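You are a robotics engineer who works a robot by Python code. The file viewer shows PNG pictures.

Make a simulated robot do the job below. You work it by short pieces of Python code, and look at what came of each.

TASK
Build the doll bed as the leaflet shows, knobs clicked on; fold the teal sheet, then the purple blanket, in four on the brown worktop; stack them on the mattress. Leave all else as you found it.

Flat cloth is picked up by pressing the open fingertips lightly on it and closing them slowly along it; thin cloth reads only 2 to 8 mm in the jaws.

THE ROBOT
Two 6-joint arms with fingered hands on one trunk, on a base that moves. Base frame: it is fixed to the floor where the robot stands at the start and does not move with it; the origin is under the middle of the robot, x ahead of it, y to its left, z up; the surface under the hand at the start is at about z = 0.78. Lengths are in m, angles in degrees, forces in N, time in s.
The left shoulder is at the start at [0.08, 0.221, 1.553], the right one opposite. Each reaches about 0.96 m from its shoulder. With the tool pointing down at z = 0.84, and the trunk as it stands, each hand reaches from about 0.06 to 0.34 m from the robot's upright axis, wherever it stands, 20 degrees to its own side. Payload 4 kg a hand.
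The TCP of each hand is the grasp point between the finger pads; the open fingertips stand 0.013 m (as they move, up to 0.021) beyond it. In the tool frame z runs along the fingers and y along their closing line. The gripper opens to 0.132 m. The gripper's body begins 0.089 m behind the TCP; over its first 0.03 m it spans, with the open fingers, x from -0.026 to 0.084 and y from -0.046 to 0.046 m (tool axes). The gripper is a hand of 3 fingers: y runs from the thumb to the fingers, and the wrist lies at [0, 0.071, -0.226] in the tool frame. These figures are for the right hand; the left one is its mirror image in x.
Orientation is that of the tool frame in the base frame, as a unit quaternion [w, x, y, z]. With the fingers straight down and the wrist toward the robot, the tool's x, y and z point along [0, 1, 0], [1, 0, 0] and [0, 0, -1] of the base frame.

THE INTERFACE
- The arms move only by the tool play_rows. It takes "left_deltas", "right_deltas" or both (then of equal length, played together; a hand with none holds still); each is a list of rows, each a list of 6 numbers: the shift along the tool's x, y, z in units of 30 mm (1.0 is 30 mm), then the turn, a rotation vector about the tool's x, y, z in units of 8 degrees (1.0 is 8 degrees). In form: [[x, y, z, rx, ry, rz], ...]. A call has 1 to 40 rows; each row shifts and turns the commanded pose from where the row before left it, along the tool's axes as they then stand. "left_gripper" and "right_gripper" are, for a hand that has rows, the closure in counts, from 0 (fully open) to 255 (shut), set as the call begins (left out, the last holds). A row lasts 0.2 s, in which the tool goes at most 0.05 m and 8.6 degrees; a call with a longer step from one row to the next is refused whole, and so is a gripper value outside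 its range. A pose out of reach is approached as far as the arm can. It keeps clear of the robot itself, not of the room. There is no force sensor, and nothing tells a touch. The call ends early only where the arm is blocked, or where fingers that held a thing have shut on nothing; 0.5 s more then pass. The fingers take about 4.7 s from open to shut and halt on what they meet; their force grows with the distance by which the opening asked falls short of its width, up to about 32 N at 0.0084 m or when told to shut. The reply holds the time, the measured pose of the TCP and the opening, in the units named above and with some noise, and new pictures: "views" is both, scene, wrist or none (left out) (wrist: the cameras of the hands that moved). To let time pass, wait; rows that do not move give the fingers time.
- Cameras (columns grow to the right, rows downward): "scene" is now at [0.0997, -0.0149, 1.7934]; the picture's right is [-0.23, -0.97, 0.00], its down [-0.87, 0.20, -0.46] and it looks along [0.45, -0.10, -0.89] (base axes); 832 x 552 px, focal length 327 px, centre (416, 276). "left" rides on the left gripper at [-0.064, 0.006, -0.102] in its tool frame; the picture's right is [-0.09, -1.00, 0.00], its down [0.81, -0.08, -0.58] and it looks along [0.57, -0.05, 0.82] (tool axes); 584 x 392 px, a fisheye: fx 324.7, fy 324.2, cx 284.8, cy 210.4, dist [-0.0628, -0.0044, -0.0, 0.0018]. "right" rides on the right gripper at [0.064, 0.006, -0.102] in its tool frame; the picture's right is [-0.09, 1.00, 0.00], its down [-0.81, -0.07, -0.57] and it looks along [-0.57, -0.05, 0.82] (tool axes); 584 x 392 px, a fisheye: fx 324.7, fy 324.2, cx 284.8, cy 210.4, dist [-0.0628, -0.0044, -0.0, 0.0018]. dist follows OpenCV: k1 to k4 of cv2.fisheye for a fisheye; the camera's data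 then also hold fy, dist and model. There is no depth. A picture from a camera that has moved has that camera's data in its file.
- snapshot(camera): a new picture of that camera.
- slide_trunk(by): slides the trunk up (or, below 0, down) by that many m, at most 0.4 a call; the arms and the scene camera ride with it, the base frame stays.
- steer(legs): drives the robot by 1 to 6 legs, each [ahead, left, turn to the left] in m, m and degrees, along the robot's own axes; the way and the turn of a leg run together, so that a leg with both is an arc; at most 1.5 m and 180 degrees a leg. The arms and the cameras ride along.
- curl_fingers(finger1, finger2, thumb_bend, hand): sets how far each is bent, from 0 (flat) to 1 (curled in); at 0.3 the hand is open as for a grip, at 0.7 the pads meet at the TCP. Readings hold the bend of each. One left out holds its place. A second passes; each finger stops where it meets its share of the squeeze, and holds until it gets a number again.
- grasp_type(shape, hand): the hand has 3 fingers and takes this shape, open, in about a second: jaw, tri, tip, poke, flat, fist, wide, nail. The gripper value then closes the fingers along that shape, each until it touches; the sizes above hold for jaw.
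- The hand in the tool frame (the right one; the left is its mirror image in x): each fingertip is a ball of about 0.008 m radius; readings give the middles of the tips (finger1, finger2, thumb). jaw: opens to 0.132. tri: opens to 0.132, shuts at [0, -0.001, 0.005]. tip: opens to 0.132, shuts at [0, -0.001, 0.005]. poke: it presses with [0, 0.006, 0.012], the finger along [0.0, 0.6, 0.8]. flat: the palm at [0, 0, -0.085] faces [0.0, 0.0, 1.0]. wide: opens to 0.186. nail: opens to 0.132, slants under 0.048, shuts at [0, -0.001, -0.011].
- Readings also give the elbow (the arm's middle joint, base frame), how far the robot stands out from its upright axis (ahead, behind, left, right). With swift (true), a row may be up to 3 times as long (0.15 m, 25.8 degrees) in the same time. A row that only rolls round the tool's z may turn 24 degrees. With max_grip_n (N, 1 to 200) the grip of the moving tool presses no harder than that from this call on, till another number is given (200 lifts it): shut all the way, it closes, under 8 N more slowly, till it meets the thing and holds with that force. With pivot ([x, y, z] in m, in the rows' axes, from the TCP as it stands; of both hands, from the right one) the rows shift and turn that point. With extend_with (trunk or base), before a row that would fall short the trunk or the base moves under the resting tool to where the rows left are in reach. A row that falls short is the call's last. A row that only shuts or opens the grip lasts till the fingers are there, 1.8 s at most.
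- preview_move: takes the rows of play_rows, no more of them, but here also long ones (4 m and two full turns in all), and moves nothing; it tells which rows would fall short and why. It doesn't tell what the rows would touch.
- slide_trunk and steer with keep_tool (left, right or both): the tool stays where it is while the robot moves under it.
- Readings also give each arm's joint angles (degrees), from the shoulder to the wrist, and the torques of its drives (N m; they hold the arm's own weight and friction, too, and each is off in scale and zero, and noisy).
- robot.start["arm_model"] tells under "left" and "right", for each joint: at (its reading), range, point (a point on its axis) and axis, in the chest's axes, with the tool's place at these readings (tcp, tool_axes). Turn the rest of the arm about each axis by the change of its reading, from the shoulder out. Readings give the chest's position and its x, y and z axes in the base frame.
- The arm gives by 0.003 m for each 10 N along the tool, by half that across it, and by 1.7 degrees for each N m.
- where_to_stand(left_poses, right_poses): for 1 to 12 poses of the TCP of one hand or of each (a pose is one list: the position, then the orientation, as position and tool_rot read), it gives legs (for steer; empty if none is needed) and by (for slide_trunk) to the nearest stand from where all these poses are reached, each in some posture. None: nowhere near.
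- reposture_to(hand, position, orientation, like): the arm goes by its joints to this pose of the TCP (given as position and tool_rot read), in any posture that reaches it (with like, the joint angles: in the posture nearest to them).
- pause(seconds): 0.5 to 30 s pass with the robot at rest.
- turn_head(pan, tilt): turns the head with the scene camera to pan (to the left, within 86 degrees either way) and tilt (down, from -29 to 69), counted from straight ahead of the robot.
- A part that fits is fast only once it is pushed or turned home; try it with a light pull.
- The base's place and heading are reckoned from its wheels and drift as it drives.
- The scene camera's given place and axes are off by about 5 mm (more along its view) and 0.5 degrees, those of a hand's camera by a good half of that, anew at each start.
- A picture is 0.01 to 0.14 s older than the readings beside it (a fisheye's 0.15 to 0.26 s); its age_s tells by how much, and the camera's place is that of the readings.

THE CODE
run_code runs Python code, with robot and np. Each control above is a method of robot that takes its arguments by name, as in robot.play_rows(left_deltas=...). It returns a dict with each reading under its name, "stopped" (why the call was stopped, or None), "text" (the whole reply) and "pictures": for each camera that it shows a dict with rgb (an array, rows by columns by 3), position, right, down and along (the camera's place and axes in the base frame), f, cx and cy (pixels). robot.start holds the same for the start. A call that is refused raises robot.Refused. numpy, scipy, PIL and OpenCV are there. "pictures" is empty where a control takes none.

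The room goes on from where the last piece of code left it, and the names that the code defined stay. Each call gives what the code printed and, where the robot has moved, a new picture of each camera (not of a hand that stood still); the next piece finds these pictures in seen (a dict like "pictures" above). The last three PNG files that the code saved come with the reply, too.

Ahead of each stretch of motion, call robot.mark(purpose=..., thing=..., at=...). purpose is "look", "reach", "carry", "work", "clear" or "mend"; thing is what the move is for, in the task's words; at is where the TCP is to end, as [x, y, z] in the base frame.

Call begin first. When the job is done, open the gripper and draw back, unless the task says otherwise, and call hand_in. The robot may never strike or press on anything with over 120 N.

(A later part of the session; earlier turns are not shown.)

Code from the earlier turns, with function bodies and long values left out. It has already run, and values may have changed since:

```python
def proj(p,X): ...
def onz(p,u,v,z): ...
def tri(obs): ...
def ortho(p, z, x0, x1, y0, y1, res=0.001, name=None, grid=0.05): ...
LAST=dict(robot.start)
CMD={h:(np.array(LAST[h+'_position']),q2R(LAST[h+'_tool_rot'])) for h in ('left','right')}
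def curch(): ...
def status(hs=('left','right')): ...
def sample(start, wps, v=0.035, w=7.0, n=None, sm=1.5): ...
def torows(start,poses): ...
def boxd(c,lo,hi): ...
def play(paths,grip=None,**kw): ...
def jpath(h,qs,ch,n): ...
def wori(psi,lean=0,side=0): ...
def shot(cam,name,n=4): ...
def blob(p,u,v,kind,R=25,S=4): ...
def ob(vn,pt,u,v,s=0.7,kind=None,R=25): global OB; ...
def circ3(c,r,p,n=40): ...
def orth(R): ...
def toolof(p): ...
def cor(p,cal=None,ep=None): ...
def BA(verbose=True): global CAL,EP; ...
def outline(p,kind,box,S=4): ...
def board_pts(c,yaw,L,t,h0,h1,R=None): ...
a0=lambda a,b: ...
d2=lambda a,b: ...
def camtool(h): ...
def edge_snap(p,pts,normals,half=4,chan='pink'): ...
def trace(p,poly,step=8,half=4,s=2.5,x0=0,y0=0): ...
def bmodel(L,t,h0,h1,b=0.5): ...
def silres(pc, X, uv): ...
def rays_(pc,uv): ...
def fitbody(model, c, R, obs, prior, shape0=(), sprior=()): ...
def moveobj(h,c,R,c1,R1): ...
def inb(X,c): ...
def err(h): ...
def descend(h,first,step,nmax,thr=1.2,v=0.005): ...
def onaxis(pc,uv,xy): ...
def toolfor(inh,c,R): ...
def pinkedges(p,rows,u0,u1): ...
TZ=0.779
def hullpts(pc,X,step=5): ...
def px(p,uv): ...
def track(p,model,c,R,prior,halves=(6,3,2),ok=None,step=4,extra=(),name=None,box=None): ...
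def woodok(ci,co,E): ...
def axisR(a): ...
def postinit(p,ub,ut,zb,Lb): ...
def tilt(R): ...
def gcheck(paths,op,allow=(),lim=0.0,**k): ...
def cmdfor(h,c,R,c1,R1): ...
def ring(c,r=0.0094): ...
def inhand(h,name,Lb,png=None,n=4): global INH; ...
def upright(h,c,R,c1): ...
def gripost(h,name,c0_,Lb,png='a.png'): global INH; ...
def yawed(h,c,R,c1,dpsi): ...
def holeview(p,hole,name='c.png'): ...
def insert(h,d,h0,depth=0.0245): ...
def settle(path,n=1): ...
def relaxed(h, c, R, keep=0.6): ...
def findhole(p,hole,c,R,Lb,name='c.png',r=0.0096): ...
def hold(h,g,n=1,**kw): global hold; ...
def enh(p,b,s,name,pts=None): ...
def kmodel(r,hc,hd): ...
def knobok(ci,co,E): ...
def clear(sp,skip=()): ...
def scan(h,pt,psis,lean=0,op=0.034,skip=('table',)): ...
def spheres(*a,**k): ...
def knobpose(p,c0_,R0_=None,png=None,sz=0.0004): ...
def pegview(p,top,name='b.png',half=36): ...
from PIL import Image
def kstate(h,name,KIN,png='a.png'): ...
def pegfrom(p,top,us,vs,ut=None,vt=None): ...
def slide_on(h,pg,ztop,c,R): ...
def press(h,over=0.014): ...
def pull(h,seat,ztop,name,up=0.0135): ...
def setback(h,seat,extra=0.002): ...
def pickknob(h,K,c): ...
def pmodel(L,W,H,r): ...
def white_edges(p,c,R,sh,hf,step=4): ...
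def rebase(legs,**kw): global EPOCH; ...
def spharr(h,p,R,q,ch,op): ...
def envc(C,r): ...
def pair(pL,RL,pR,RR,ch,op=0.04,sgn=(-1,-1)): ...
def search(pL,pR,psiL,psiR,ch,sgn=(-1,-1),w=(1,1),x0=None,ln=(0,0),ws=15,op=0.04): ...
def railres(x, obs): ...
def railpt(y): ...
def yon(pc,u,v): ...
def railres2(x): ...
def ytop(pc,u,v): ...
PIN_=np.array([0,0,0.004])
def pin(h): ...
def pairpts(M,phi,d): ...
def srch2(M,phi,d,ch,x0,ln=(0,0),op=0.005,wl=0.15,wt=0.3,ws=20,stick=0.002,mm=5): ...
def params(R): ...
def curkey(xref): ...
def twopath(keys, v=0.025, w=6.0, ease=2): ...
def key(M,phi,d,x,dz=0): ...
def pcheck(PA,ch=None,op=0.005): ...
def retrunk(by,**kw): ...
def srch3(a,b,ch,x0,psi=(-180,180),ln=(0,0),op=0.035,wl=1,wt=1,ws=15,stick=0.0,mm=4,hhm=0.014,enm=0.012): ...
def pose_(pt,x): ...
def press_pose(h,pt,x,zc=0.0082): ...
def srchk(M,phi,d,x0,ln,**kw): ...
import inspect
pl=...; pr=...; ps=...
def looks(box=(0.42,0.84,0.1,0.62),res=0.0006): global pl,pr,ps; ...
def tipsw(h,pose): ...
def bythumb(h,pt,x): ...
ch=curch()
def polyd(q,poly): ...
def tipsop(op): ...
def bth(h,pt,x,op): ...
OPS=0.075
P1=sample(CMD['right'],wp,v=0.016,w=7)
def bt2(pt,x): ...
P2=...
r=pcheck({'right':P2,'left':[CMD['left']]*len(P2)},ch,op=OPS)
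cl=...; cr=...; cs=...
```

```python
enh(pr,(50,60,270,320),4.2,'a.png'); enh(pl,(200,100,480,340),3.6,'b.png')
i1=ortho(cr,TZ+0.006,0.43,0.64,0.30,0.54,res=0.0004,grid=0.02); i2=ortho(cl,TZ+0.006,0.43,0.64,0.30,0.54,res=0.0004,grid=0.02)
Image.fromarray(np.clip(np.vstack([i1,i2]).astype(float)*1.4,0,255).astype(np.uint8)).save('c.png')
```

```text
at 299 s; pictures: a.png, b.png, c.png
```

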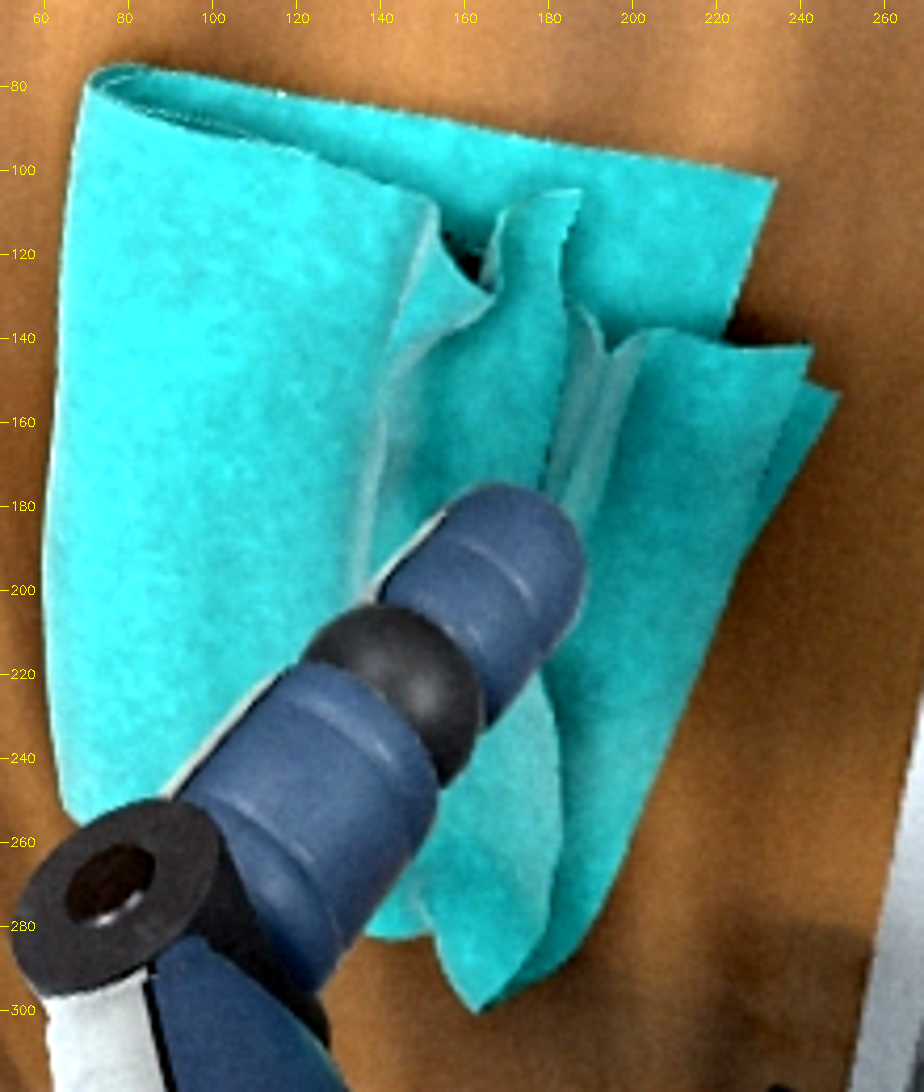

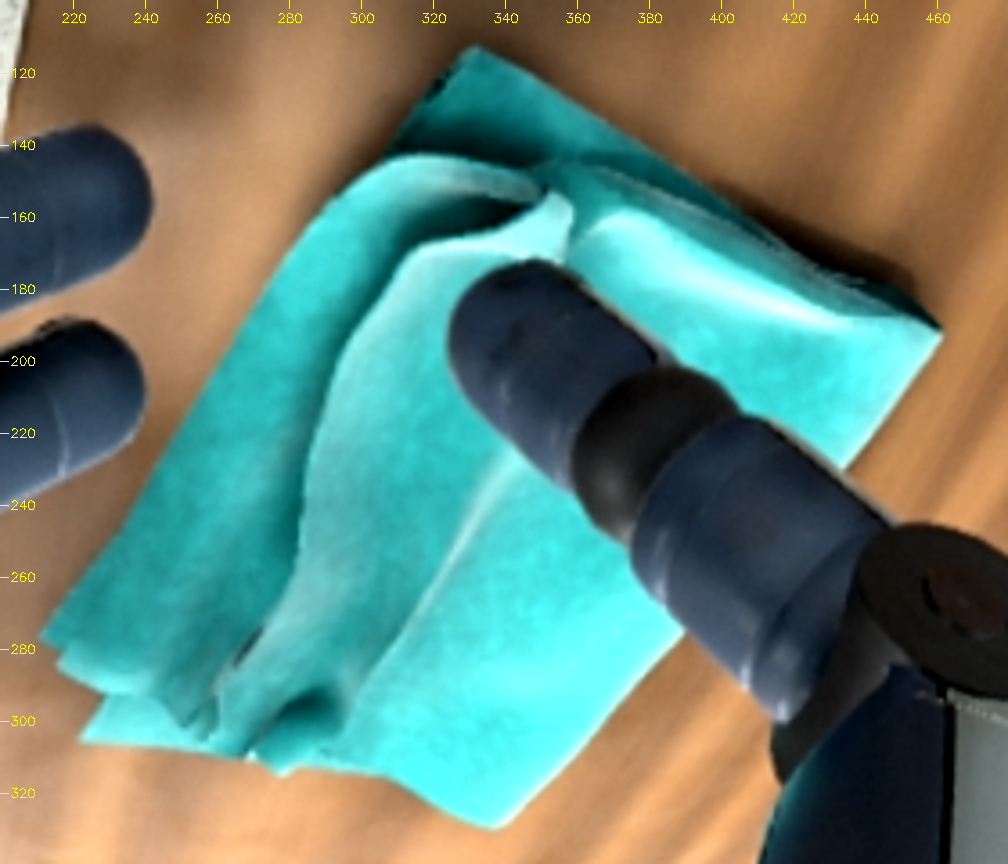

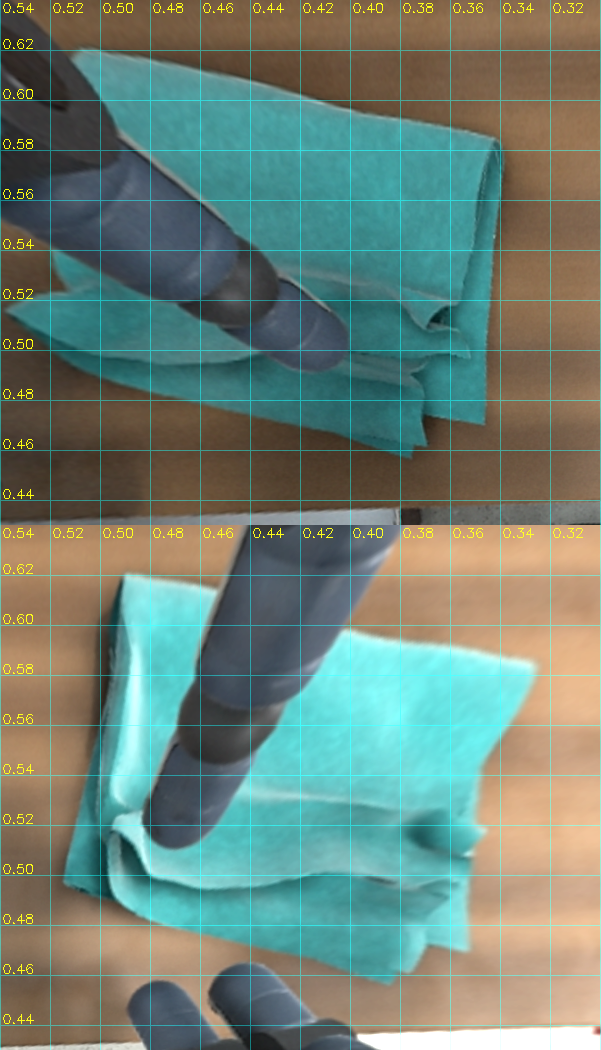

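```python
for nm,a,b in [('cR',(cl,339,329),(cr,71,82)),('cL',(cl,461,192),(cs,347,322.5)),('nearL',(cl,331,113),(cl,331,113))]:
    try:
        X,e=tri([a,b]); print(nm,np.round(X,4),e)
    except Exception as e: print(nm,np.round(onz(a[0],a[1],a[2],TZ+0.001),4))
print([np.round(onz(cr,*uv,TZ+0.008),4) for uv in [(69,90),(64,130),(61,180),(62,230)]])
print([np.round(onz(cl,*uv,TZ+0.010),4) for uv in [(461,192),(435,229),(388,277),(360,305)]])
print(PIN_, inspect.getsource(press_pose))
ch=curch()
x0=np.array([-170,0,0,195,0,0.])
for M,ph in (([0.567,0.4256,TZ+0.01],-13),([0.60,0.50,TZ+0.01],0),([0.60,0.50,TZ+0.01],12),([0.58,0.52,TZ+0.01],15)):
    a_,b_=pairpts(M,ph,0.108); srch3(a_,b_,ch,x0+[ph,0,0,ph,0,0],psi=(-180+ph,180+ph),ln=(-1,-1),op=0.035,wl=8,wt=3)
```

```text
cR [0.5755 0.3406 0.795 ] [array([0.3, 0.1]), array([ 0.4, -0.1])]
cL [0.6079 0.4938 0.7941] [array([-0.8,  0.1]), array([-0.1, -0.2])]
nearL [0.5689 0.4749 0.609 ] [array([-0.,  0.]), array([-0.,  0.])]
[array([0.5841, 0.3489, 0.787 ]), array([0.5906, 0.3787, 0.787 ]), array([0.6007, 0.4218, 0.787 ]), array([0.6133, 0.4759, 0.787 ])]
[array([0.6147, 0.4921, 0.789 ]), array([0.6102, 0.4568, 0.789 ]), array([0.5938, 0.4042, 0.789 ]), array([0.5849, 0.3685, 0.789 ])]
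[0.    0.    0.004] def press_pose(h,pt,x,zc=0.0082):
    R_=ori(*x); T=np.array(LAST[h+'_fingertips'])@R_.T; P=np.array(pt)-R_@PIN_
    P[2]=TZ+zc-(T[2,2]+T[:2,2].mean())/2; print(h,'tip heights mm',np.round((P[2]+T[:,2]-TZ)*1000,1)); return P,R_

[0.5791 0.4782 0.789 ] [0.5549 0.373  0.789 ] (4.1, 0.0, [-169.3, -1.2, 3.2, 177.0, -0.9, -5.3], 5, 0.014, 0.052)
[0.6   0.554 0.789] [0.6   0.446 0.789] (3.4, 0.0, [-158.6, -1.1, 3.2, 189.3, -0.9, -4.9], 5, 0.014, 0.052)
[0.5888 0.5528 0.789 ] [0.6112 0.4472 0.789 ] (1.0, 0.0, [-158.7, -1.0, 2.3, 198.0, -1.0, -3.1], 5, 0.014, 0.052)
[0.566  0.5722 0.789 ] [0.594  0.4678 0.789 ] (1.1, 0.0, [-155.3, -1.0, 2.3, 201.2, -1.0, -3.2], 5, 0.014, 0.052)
at 299 s; pictures: none, as the robot has not moved
```

```python
Cc=np.array([0.5945,0.4175,TZ+0.01]); ph0=-12.1
vv=np.array([-np.sin(np.radians(ph0)),np.cos(np.radians(ph0)),0]); nn=np.array([-vv[1],vv[0],0])
a_=Cc+0.052*vv+0.0295*nn; b_=Cc-0.055*vv+0.0315*nn
xg=srch3(a_,b_,ch,[-169,-1,3,177,-1,-5],psi=(-180+ph0,180+ph0),ln=(-1.2,-1.2),op=0.035,wl=20,wt=4,mm=3,hhm=0.012)
OPG=0.035
for h,pt,x in (('left',a_,xg[:3]),('right',b_,xg[3:])):
    p_=pose_(pt,x); T=p_[0]+tipsop(OPG)@p_[1].T; print(h,np.round(np.c_[(T-Cc)@vv,(T-Cc)@nn,T[:,2]-TZ]*1000,1).tolist())
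a2,b2=a_+[0,0,0.022],b_+[0,0,0.022]
PA={'left':sample(CMD['left'],[pose_(a_+[-0.03,0.004,0.055],xg[:3]),pose_(a2,xg[:3])],n=8),
    'right':sample(CMD['right'],[pose_(b_+[-0.03,-0.006,0.055],xg[3:]),pose_(b2,xg[3:])],n=8)}
r=pcheck(PA,ch,op=0.04); print(np.round(r.T,3))
```

```text
[0.5766 0.4745 0.789 ] [0.5522 0.3703 0.789 ] (3.7, 0.0, [-170.7, -1.3, 2.9, 178.9, -1.1, -4.4], 4, 0.012, 0.052)
left [[31.5, 48.9, 10.2], [53.8, 57.6, 9.0], [61.5, 5.3, 9.4]]
right [[-71.5, 54.3, 8.6], [-48.0, 58.8, 10.4], [-50.1, 6.0, 9.5]]
8 rows; margin 2.6 @4, hand-hand 0.012 @7, room 0.036 @0
[[8.143 6.063 4.384 3.18  2.602 2.845 3.279 3.451]
 [0.029 0.027 0.025 0.024 0.022 0.018 0.014 0.012]
 [0.036 0.052 0.067 0.059 0.055 0.053 0.052 0.052]]
at 299 s; pictures: none, as the robot has not moved
```

```python
robot.mark(purpose='mend',thing='teal sheet',at=[float(v) for v in b_])
play({h:settle(PA[h]) for h in PA},grip={'left':187,'right':187},max_grip_n=10)
status(); looks()
cl=cor(pl); cr=cor(pr)
for h,pt,x,c in (('left',a_,xg[:3],cl),('right',b_,xg[3:],cr)):
    T=tipsw(h,camtool(h)); T[:,2]=TZ+0.008; print(h,np.round(np.c_[(T-Cc)@vv,(T-Cc)@nn]*1000,1).tolist())
    enh(c,(130,60,450,340),3,h[0]+'.png',pts=proj(c,T))
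```

```text
t 301.6 stopped None chest [0.1213, 0.2597, 1.3532]
  left [0.5765 0.4727 0.8134] err mm [-0.1 -2.  -1.6] rot err [ 0.6   0.22 -0.15] open 0.0336 q [-1.8, -10.0, 0.0, 117.1, -5.5, -68.7, -168.1] tq [-1.13, 7.38, 0.99, 7.31, -0.21, 0.42, 0.05]
  right [0.5532 0.3691 0.8164] err mm [ 1.  -0.9  1.4] rot err [ 0.18  0.29 -0.19] open 0.0372 q [-47.6, 7.4, 0.0, 98.5, -26.2, -76.9, -130.1] tq [0.45, 11.74, -0.67, 5.42, -0.43, 0.68, -0.04]
left [[52.9, 57.1], [31.7, 48.2], [60.9, 4.4]]
right [[-72.6, 52.7], [-49.5, 56.2], [-50.9, 2.5]]
at 302 s; pictures: scene, right, left, c.png, l.png, r.png
```

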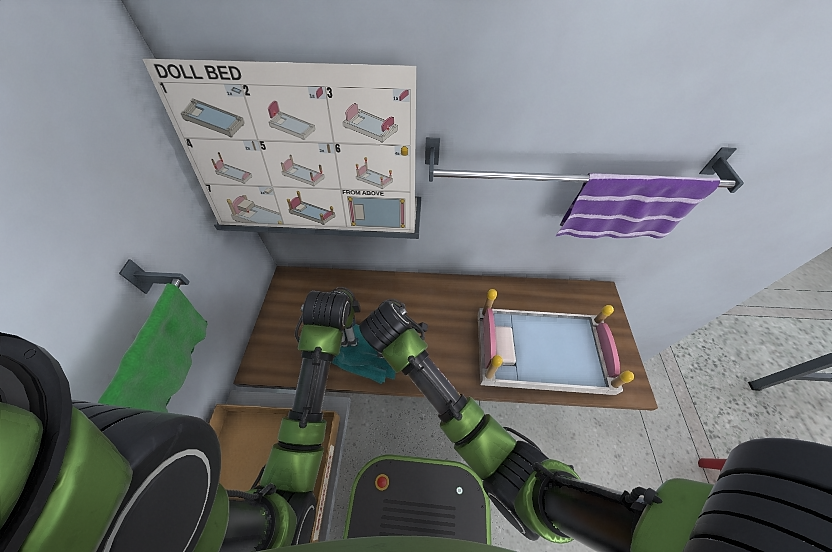

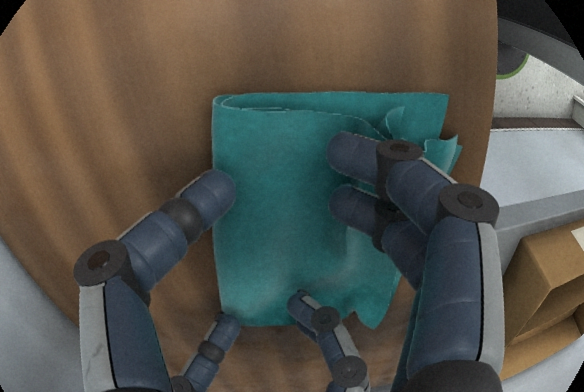

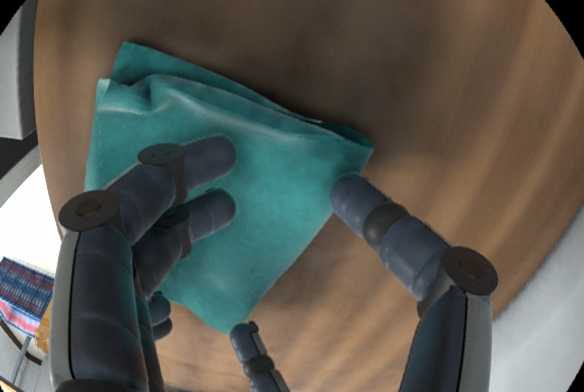

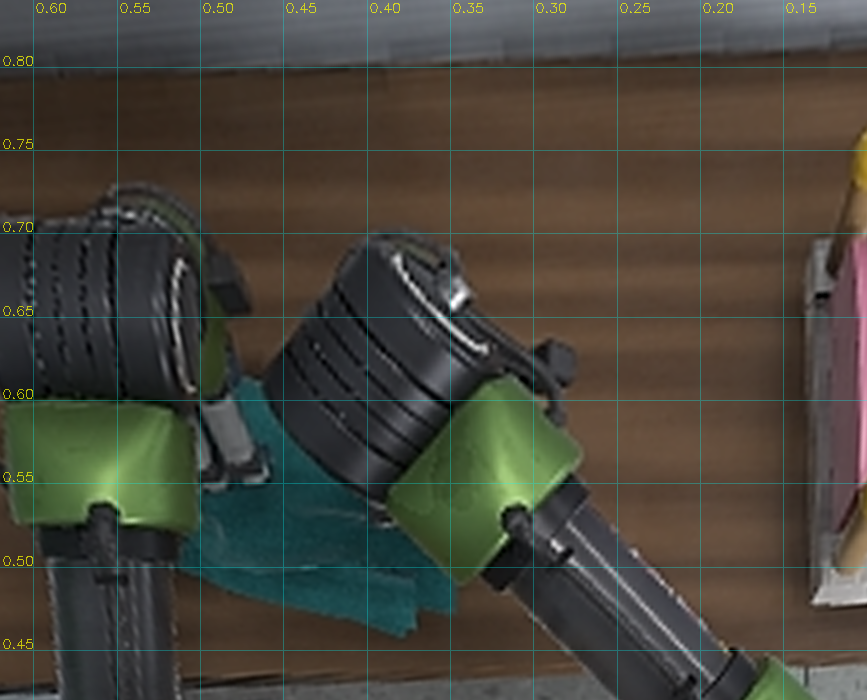

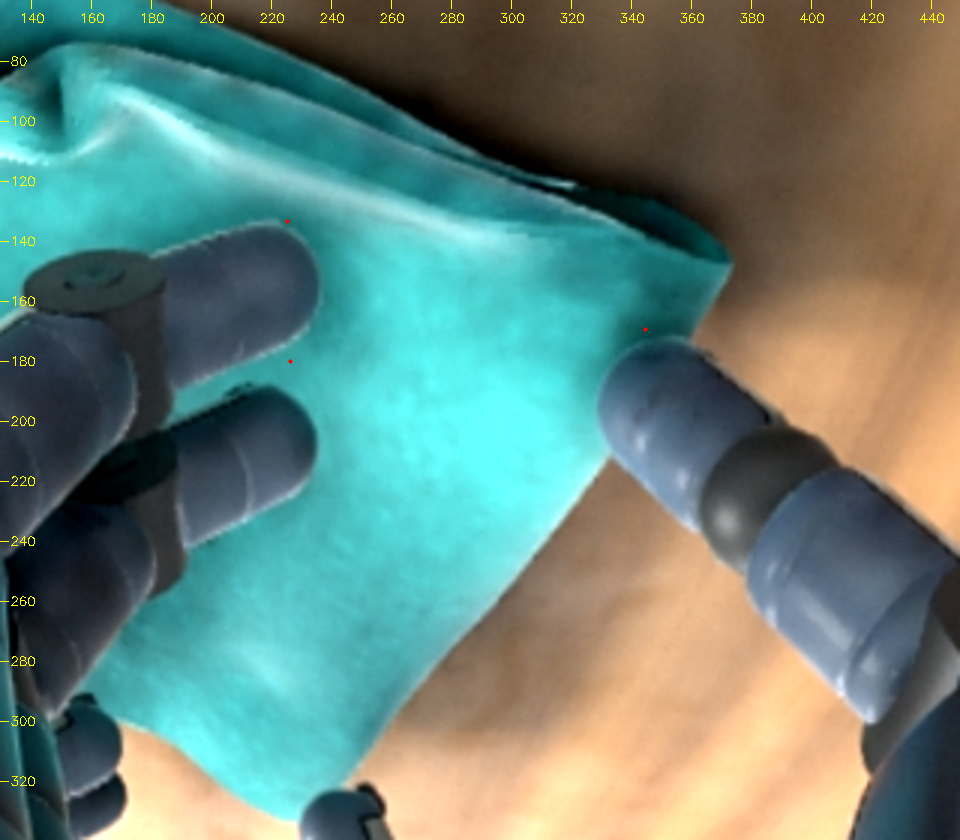

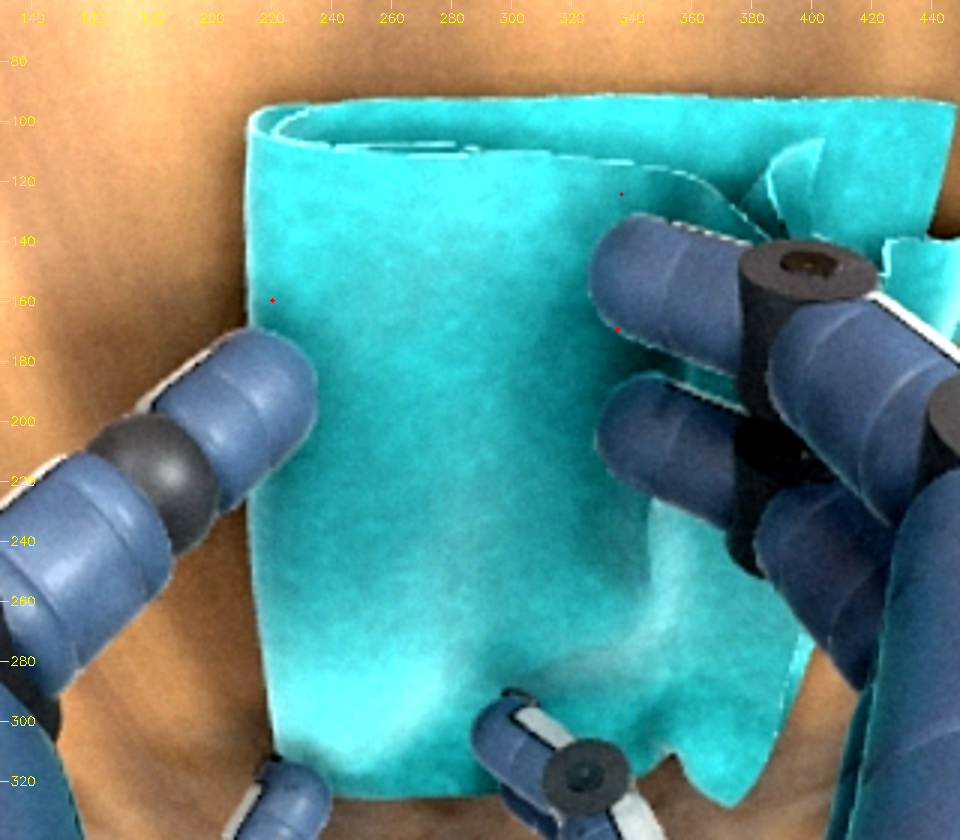

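```python
a_=a_+0.002*nn+0.002*vv; b_=b_+0.004*nn+0.002*vv
PP={}
for h,pt,x in (('left',a_,xg[:3]),('right',b_,xg[3:])):
    P_,R_=press_pose(h,pt,x,zc=0.0097); P_=P_-np.array(err(h)[0])/1000*[1,0.5,1]; PP[h]=(P_,R_)
play({h:settle(sample(CMD[h],[PP[h]],n=4)) for h in PP})
for h in PP: print(h,err(h),np.round((tipsw(h,camtool(h))[:,2]-TZ)*1000,1))
hold(['left','right'],255,8,max_grip_n=10)
for h in PP: print(h,err(h),LAST[h+'_opening'],np.round((tipsw(h,camtool(h))[:,2]-TZ)*1000,1))
play({h:settle(sample(CMD[h],[(CMD[h][0]+[0,0,0.03],CMD[h][1])],n=4)) for h in PP})
status(); looks()
```

```text
left tip heights mm [ 8.9  9.9 10. ]
right tip heights mm [ 8.6 11.1  9.6]
left (array([ 1. , -0.7, -1.3]), array([ 0.64,  0.24, -0.24])) [12.5 11.1 11.2]
right (array([ 2.4, -1.3,  1.5]), array([ 0.13,  0.04, -0.23])) [11.4 12.7 12.4]
left (array([ 0.7, -1.2, -0.6]), array([ 0.57,  0.26, -0.3 ])) 0.0013 [11.  12.  13.1]
right (array([ 2.5, -0.8,  1.6]), array([ 0.15,  0.12, -0.23])) 0.0101 [11.  13.6 12.5]
t 308.3 stopped None chest [0.1215, 0.2598, 1.3532]
  left [0.5747 0.4744 0.8248] err mm [-0.2 -2.9 -2.1] rot err [ 0.67  0.31 -0.32] open 0.0004 q [-1.4, -9.9, 0.0, 118.9, -5.1, -70.7, -168.7] tq [0.62, 8.94, 0.34, 6.89, -0.58, 0.65, -0.27]
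  right [0.5478 0.3729 0.8239] err mm [ 0.9 -0.7  1. ] rot err [ 0.26  0.04 -0.2 ] open 0.0063 q [-48.5, 7.3, 0.0, 99.8, -26.7, -78.3, -129.7] tq [0.04, 11.02, -0.22, 6.73, -0.68, -0.29, -0.52]
at 308 s; pictures: scene, right, left, b.png, c.png
```

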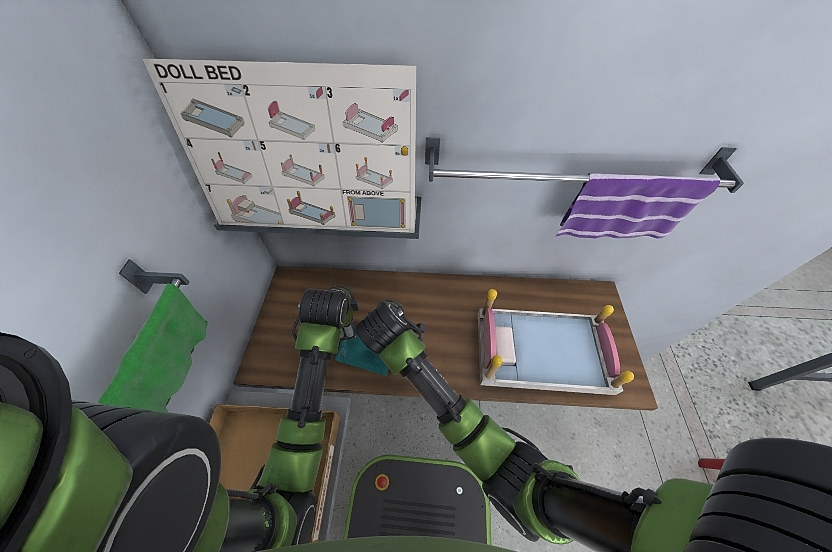

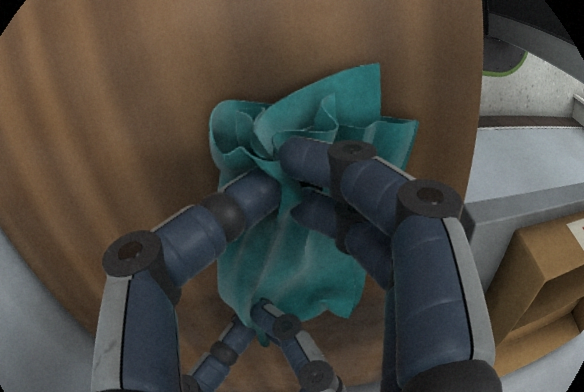

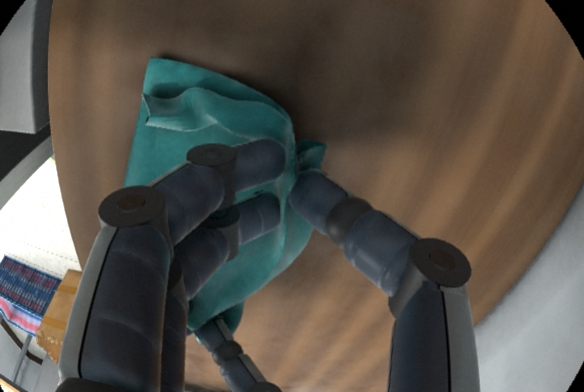

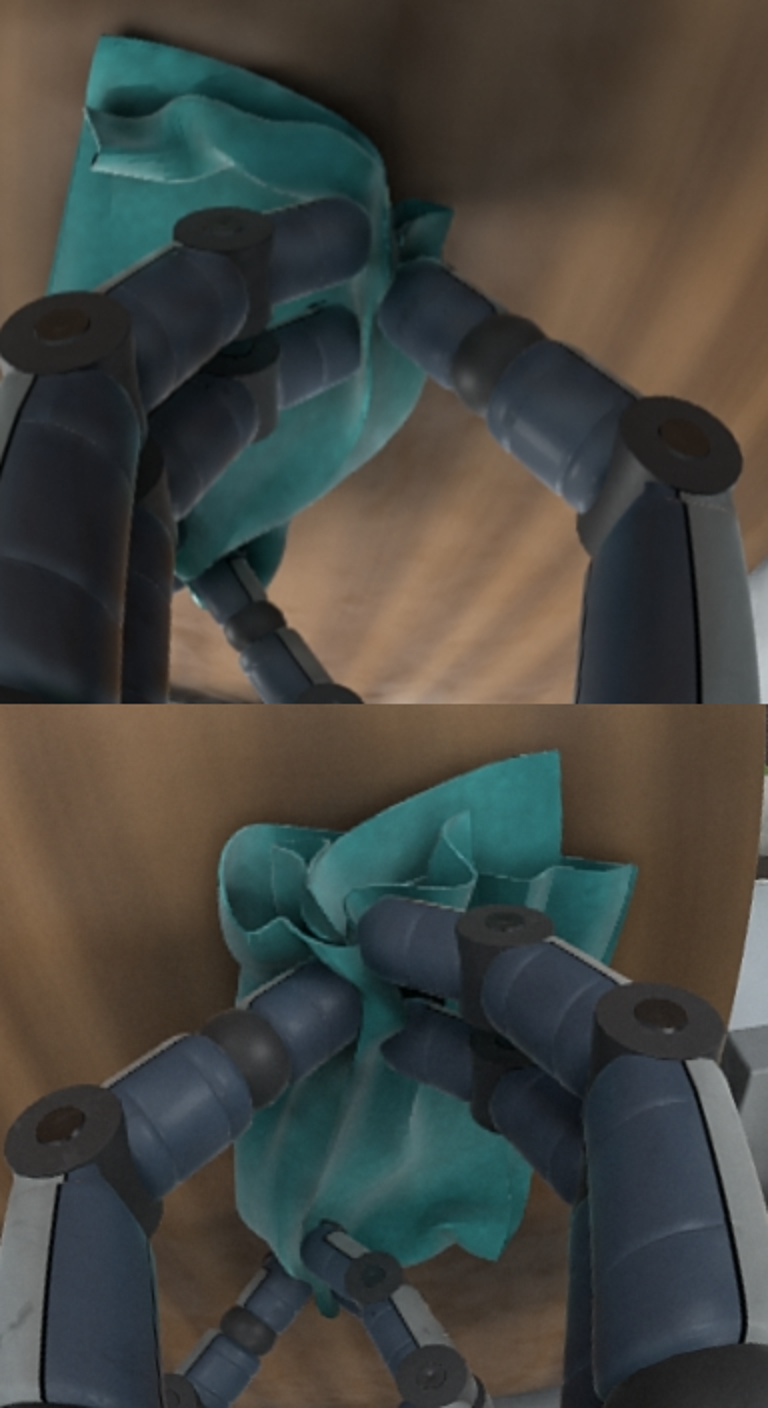

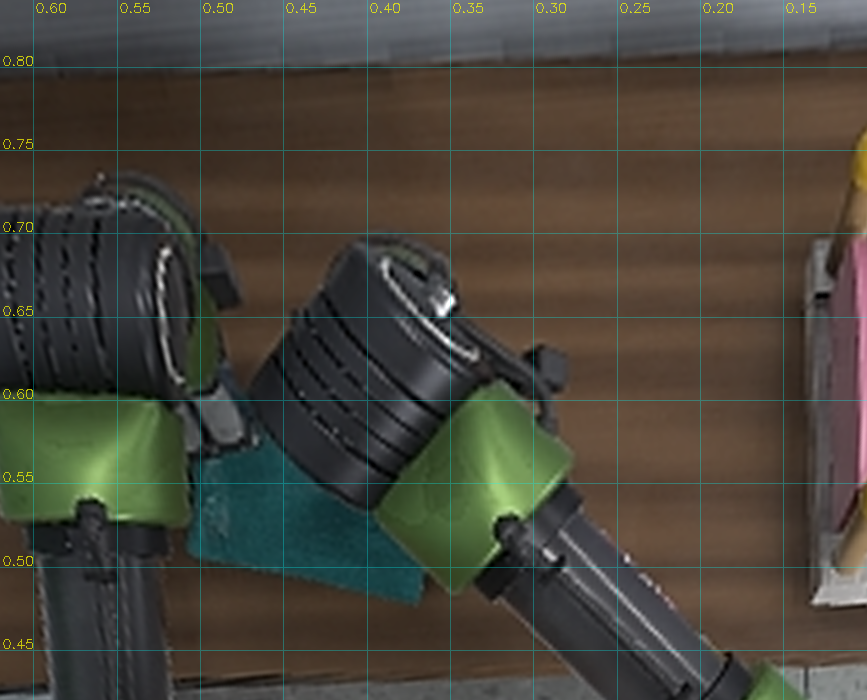

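```python
k0=curkey(xg); print(np.round(k0,3))
DG=k0[4]; phg=k0[3]
def xrel(ph,ln=0): return k0[6:]+np.array([ph-phg,ln,0,ph-phg,ln,0])
K1=[k0,key([0.545,0.435,0.868],-8,DG,xrel(-8,3)),key([0.515,0.47,0.895],3,DG,xrel(3,6)),key([0.497,0.49,0.893],10,DG,xrel(10,7))]
K2=[K1[-1],key([0.510,0.493,0.852],10,DG,xrel(10,6)),key([0.560,0.502,0.808],10,DG,xrel(10,2)),key([0.595,0.508,0.796],10,DG,xrel(10,0))]
PA=twopath(K1,v=0.022,w=5); PB=twopath(K2,v=0.014,w=5)
r=pcheck(PA,ch); print(np.round(r.T,3)); r2=pcheck(PB,ch); print(np.round(r2.T,3))
```

```text
[   0.561    0.425    0.821  -15.203    0.107    0.004 -170.717   -1.274    2.875  178.862   -1.142   -4.432]
9 rows; margin 3.7 @0, hand-hand 0.007 @8, room 0.052 @0
[[ 3.686  5.324  7.723 10.207 12.166 10.446  8.51   7.494  7.095]
 [ 0.011  0.011  0.01   0.009  0.008  0.008  0.007  0.007  0.007]
 [ 0.052  0.053  0.054  0.055  0.057  0.059  0.063  0.067  0.069]]
13 rows; margin 7.8 @0, hand-hand 0.007 @0, room 0.052 @12
[[ 7.823  9.338 11.685 14.012 16.38  19.049 20.817 20.463 20.137 19.858 19.403 18.808 18.506]
 [ 0.007  0.007  0.007  0.007  0.008  0.008  0.009  0.009  0.01   0.011  0.011  0.011  0.012]
 [ 0.069  0.069  0.069  0.067  0.066  0.063  0.06   0.057  0.055  0.053  0.052  0.052  0.052]]
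at 308 s; pictures: none, as the robot has not moved
```

```python
K1=[k0,key([0.545,0.435,0.868],-10,DG,xrel(-10,2)),key([0.517,0.472,0.895],-1,DG,xrel(-1,4)),key([0.500,0.495,0.895],5,DG,xrel(5,5))]
PA=twopath(K1,v=0.022,w=5); r=pcheck(PA,ch)
if r[:,0].min()>3 and r[:,1].min()>0.006:
    play({h:settle(PA[h],2) for h in PA}); status(); looks()
```

```text
9 rows; margin 3.4 @0, hand-hand 0.008 @8, room 0.052 @0
t 310.6 stopped None chest [0.1209, 0.2601, 1.3532]
  left [0.4963 0.5448 0.899 ] err mm [ 1.3 -3.5  0. ] rot err [ 0.49 -0.   -0.45] open 0.0004 q [8.1, -21.4, 0.0, 139.8, -13.0, -76.1, -160.1] tq [0.22, 1.94, 1.39, 7.28, -0.67, 0.61, -0.2]
  right [0.5058 0.4407 0.9009] err mm [ 1.3 -0.7  1.9] rot err [ 0.06 -0.15 -0.39] open 0.0063 q [-57.4, 10.5, 0.0, 107.9, -23.2, -80.2, -143.8] tq [0.23, 12.22, -0.3, 5.63, -0.71, 0.16, -0.36]
at 311 s; pictures: scene, right, left, b.png, c.png
```

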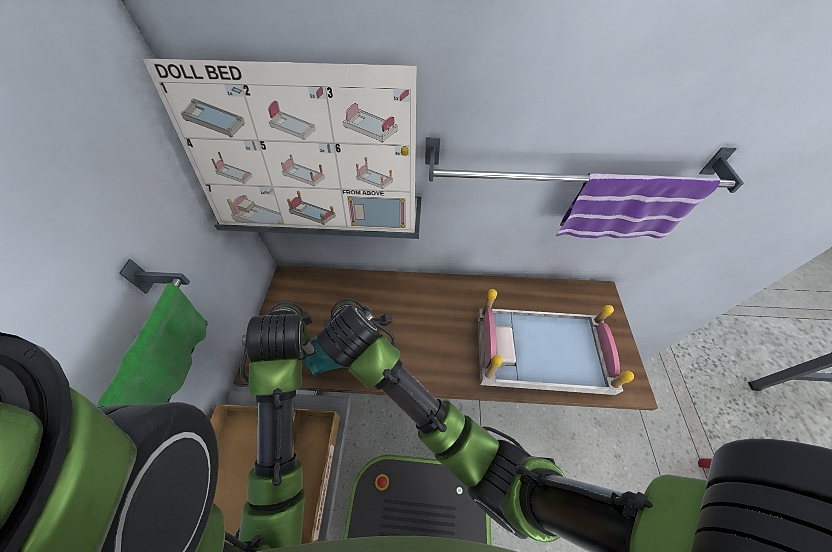

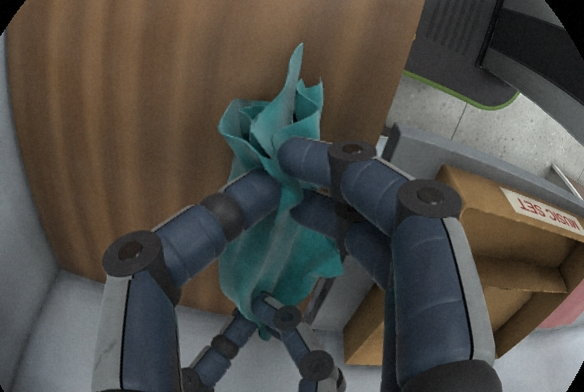

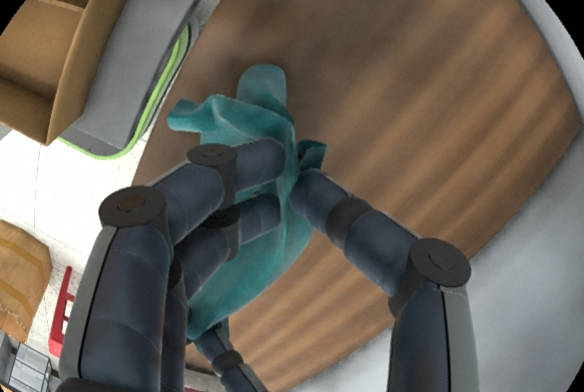

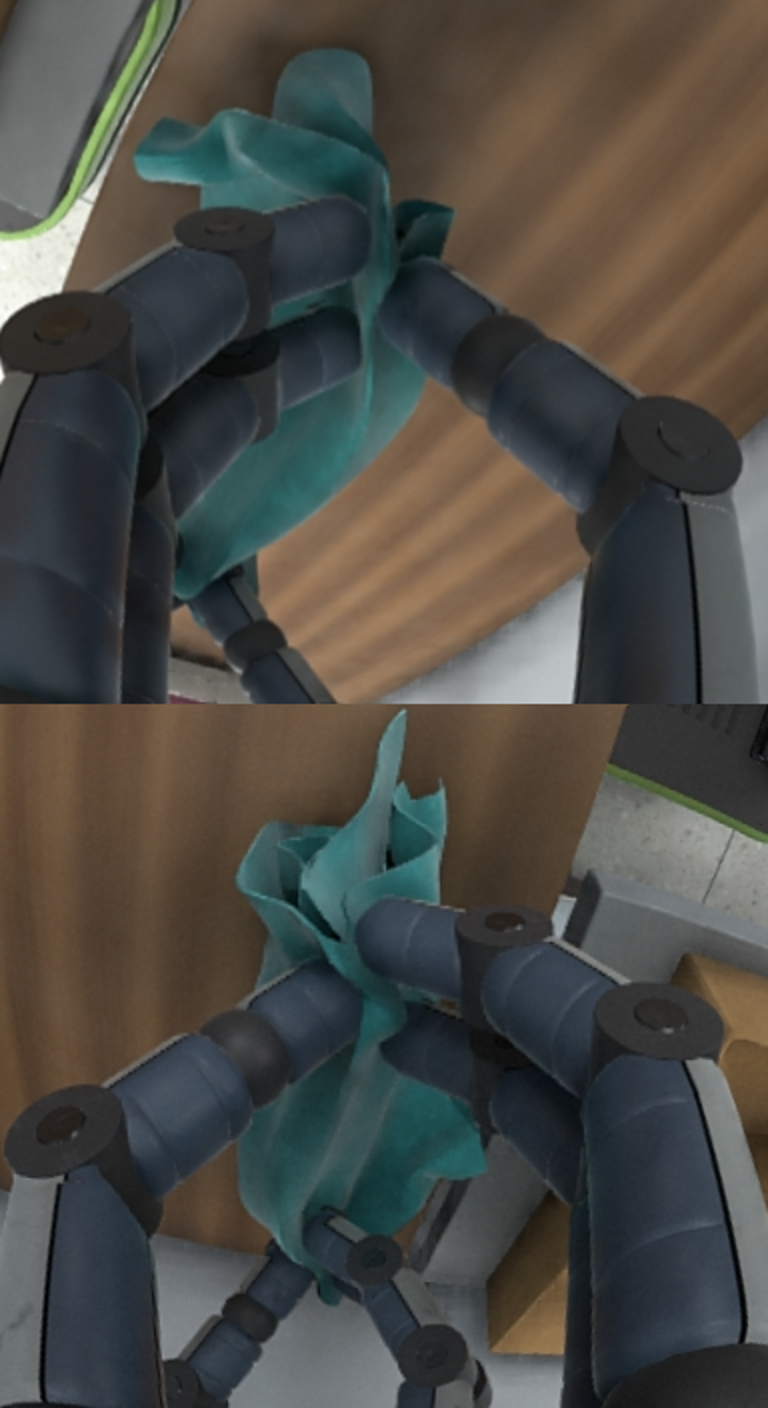

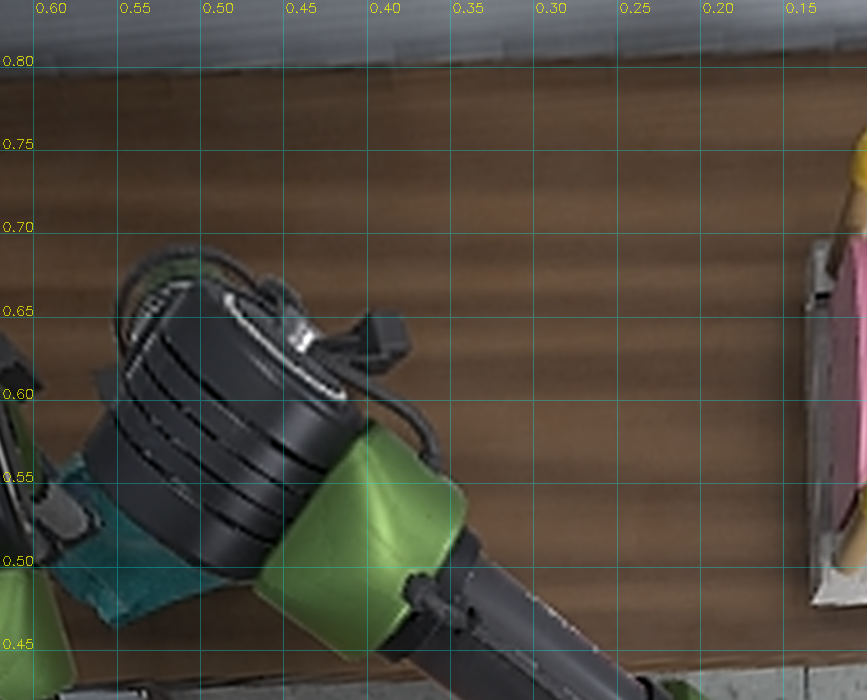

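```python
k1=curkey(xg)
K2=[k1,key([0.520,0.497,0.855],5,DG,xrel(5,4)),key([0.565,0.502,0.812],5,DG,xrel(5,1)),key([0.598,0.506,0.7955],5,DG,xrel(5,0),dz=0.003)]
PB=twopath(K2,v=0.014,w=5); r=pcheck(PB,ch)
if r[:,0].min()>3 and r[:,1].min()>0.006:
    play({h:settle(PB[h],1) for h in PB}); status(); looks((0.42,0.84,0.2,0.72))
    for h in PP: print(h,err(h),LAST[h+'_opening'],np.round((tipsw(h,camtool(h))[:,2]-TZ)*1000,1))
```

```text
13 rows; margin 8.7 @0, hand-hand 0.008 @0, room 0.052 @12
t 313.7 stopped None chest [0.1218, 0.2602, 1.3533]
  left [0.5934 0.5569 0.8005] err mm [ 0.1 -2.6 -0.5] rot err [ 0.4   0.17 -0.19] open 0.0004 q [9.0, -6.7, 0.0, 111.7, -11.7, -67.7, -158.0] tq [0.99, 8.8, -0.09, 7.35, -0.45, 0.54, -0.21]
  right [0.6038 0.4526 0.8003] err mm [1.  0.1 2.3] rot err [ 0.33 -0.27 -0.05] open 0.0063 q [-47.4, 20.2, 0.0, 78.3, -16.2, -62.1, -147.0] tq [0.5, 15.87, -0.55, 5.5, -0.77, 0.16, -0.37]
left (array([ 0.5, -0.9, -1.6]), array([ 0.4 ,  0.21, -0.24])) 0.0004 [15.  15.1 16.2]
right (array([ 1.9, -0.5,  1.4]), array([ 0.21, -0.24, -0.1 ])) 0.0063 [16.3 16.8 18.2]
at 314 s; pictures: scene, right, left, b.png, c.png
```

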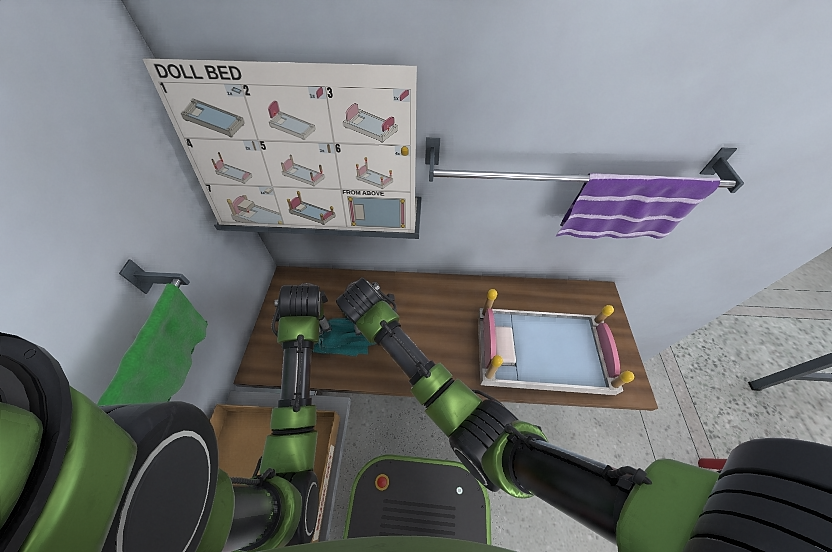

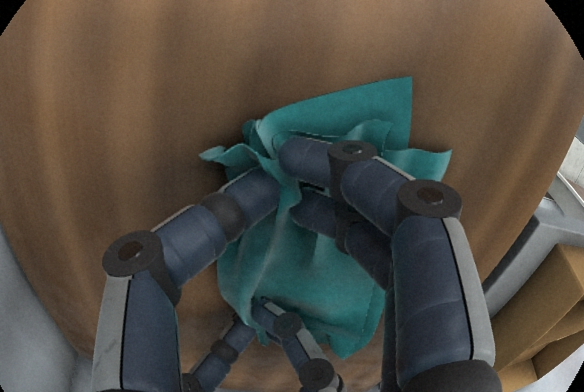

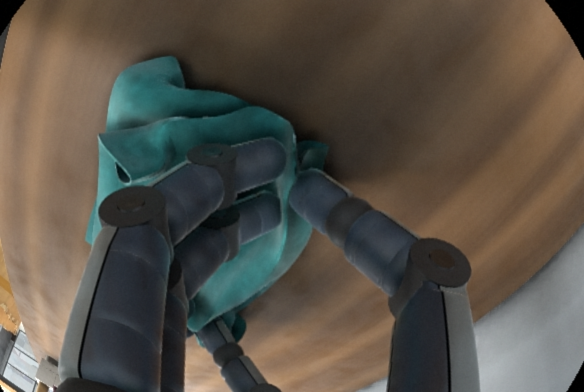

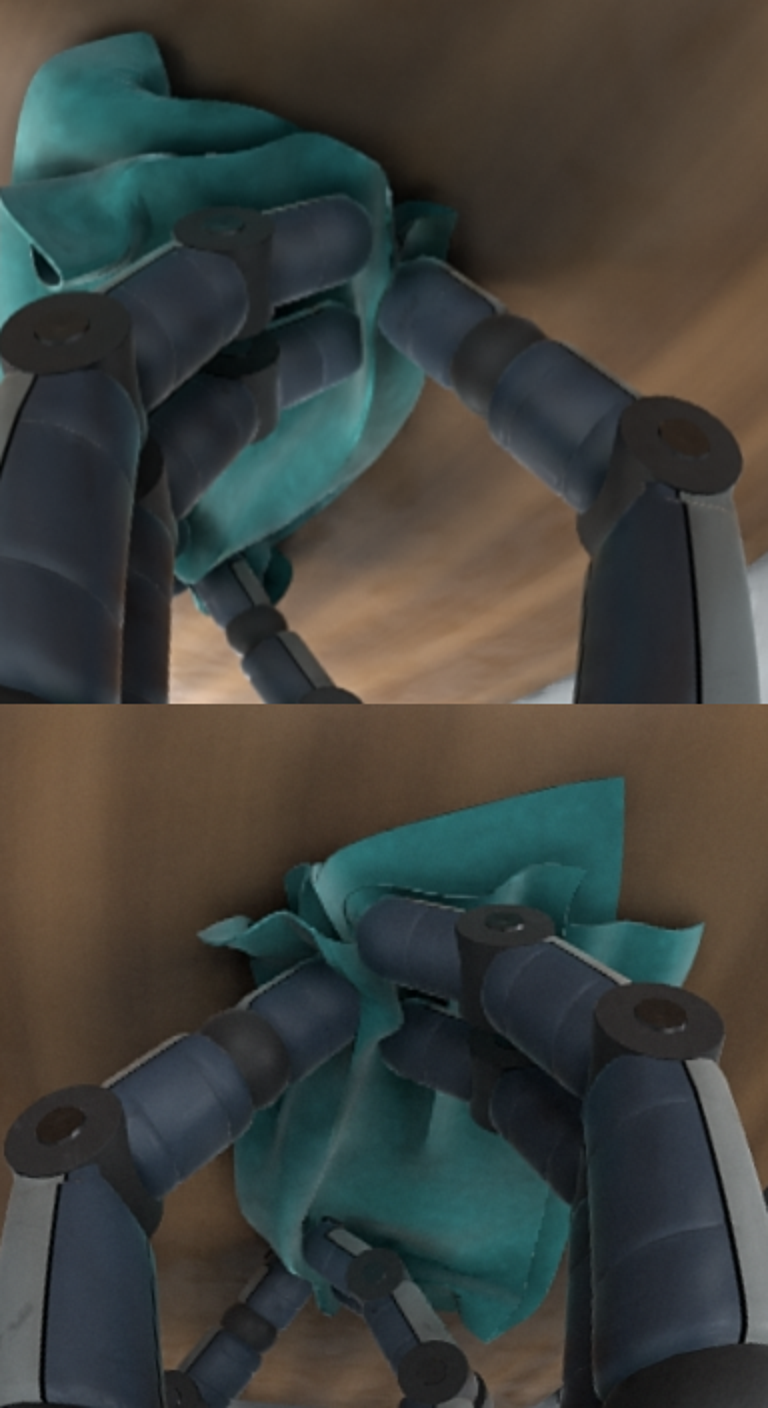

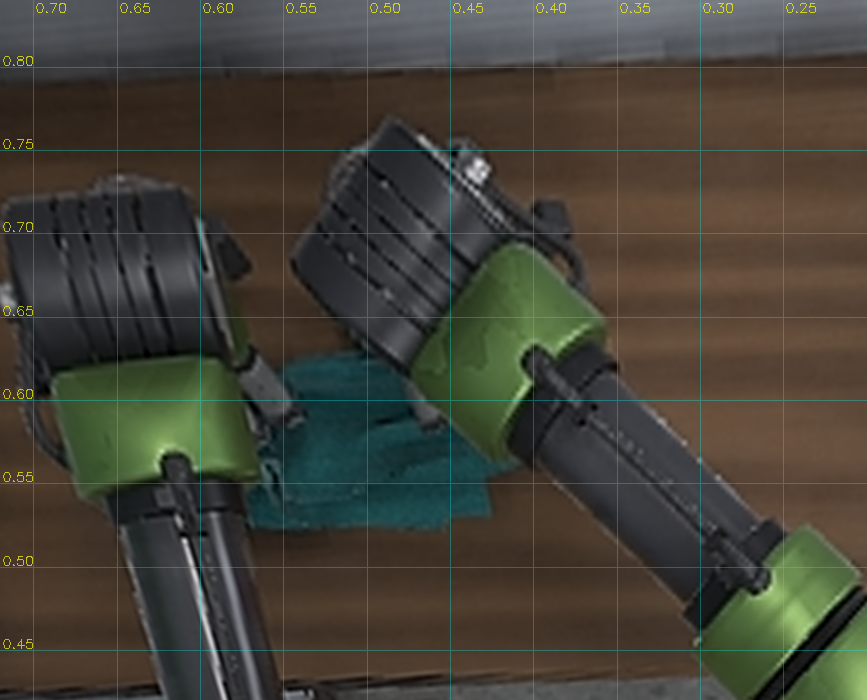

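```python
cl=cor(pl); cr=cor(pr); cs=cor(ps)
enh(pl,(80,40,340,340),3.6,'a.png'); enh(pr,(190,60,470,370),3.5,'b.png'); enh(ps,(300,305,390,370),10,'c.png')
```

```text
at 314 s; pictures: a.png, b.png, c.png
```

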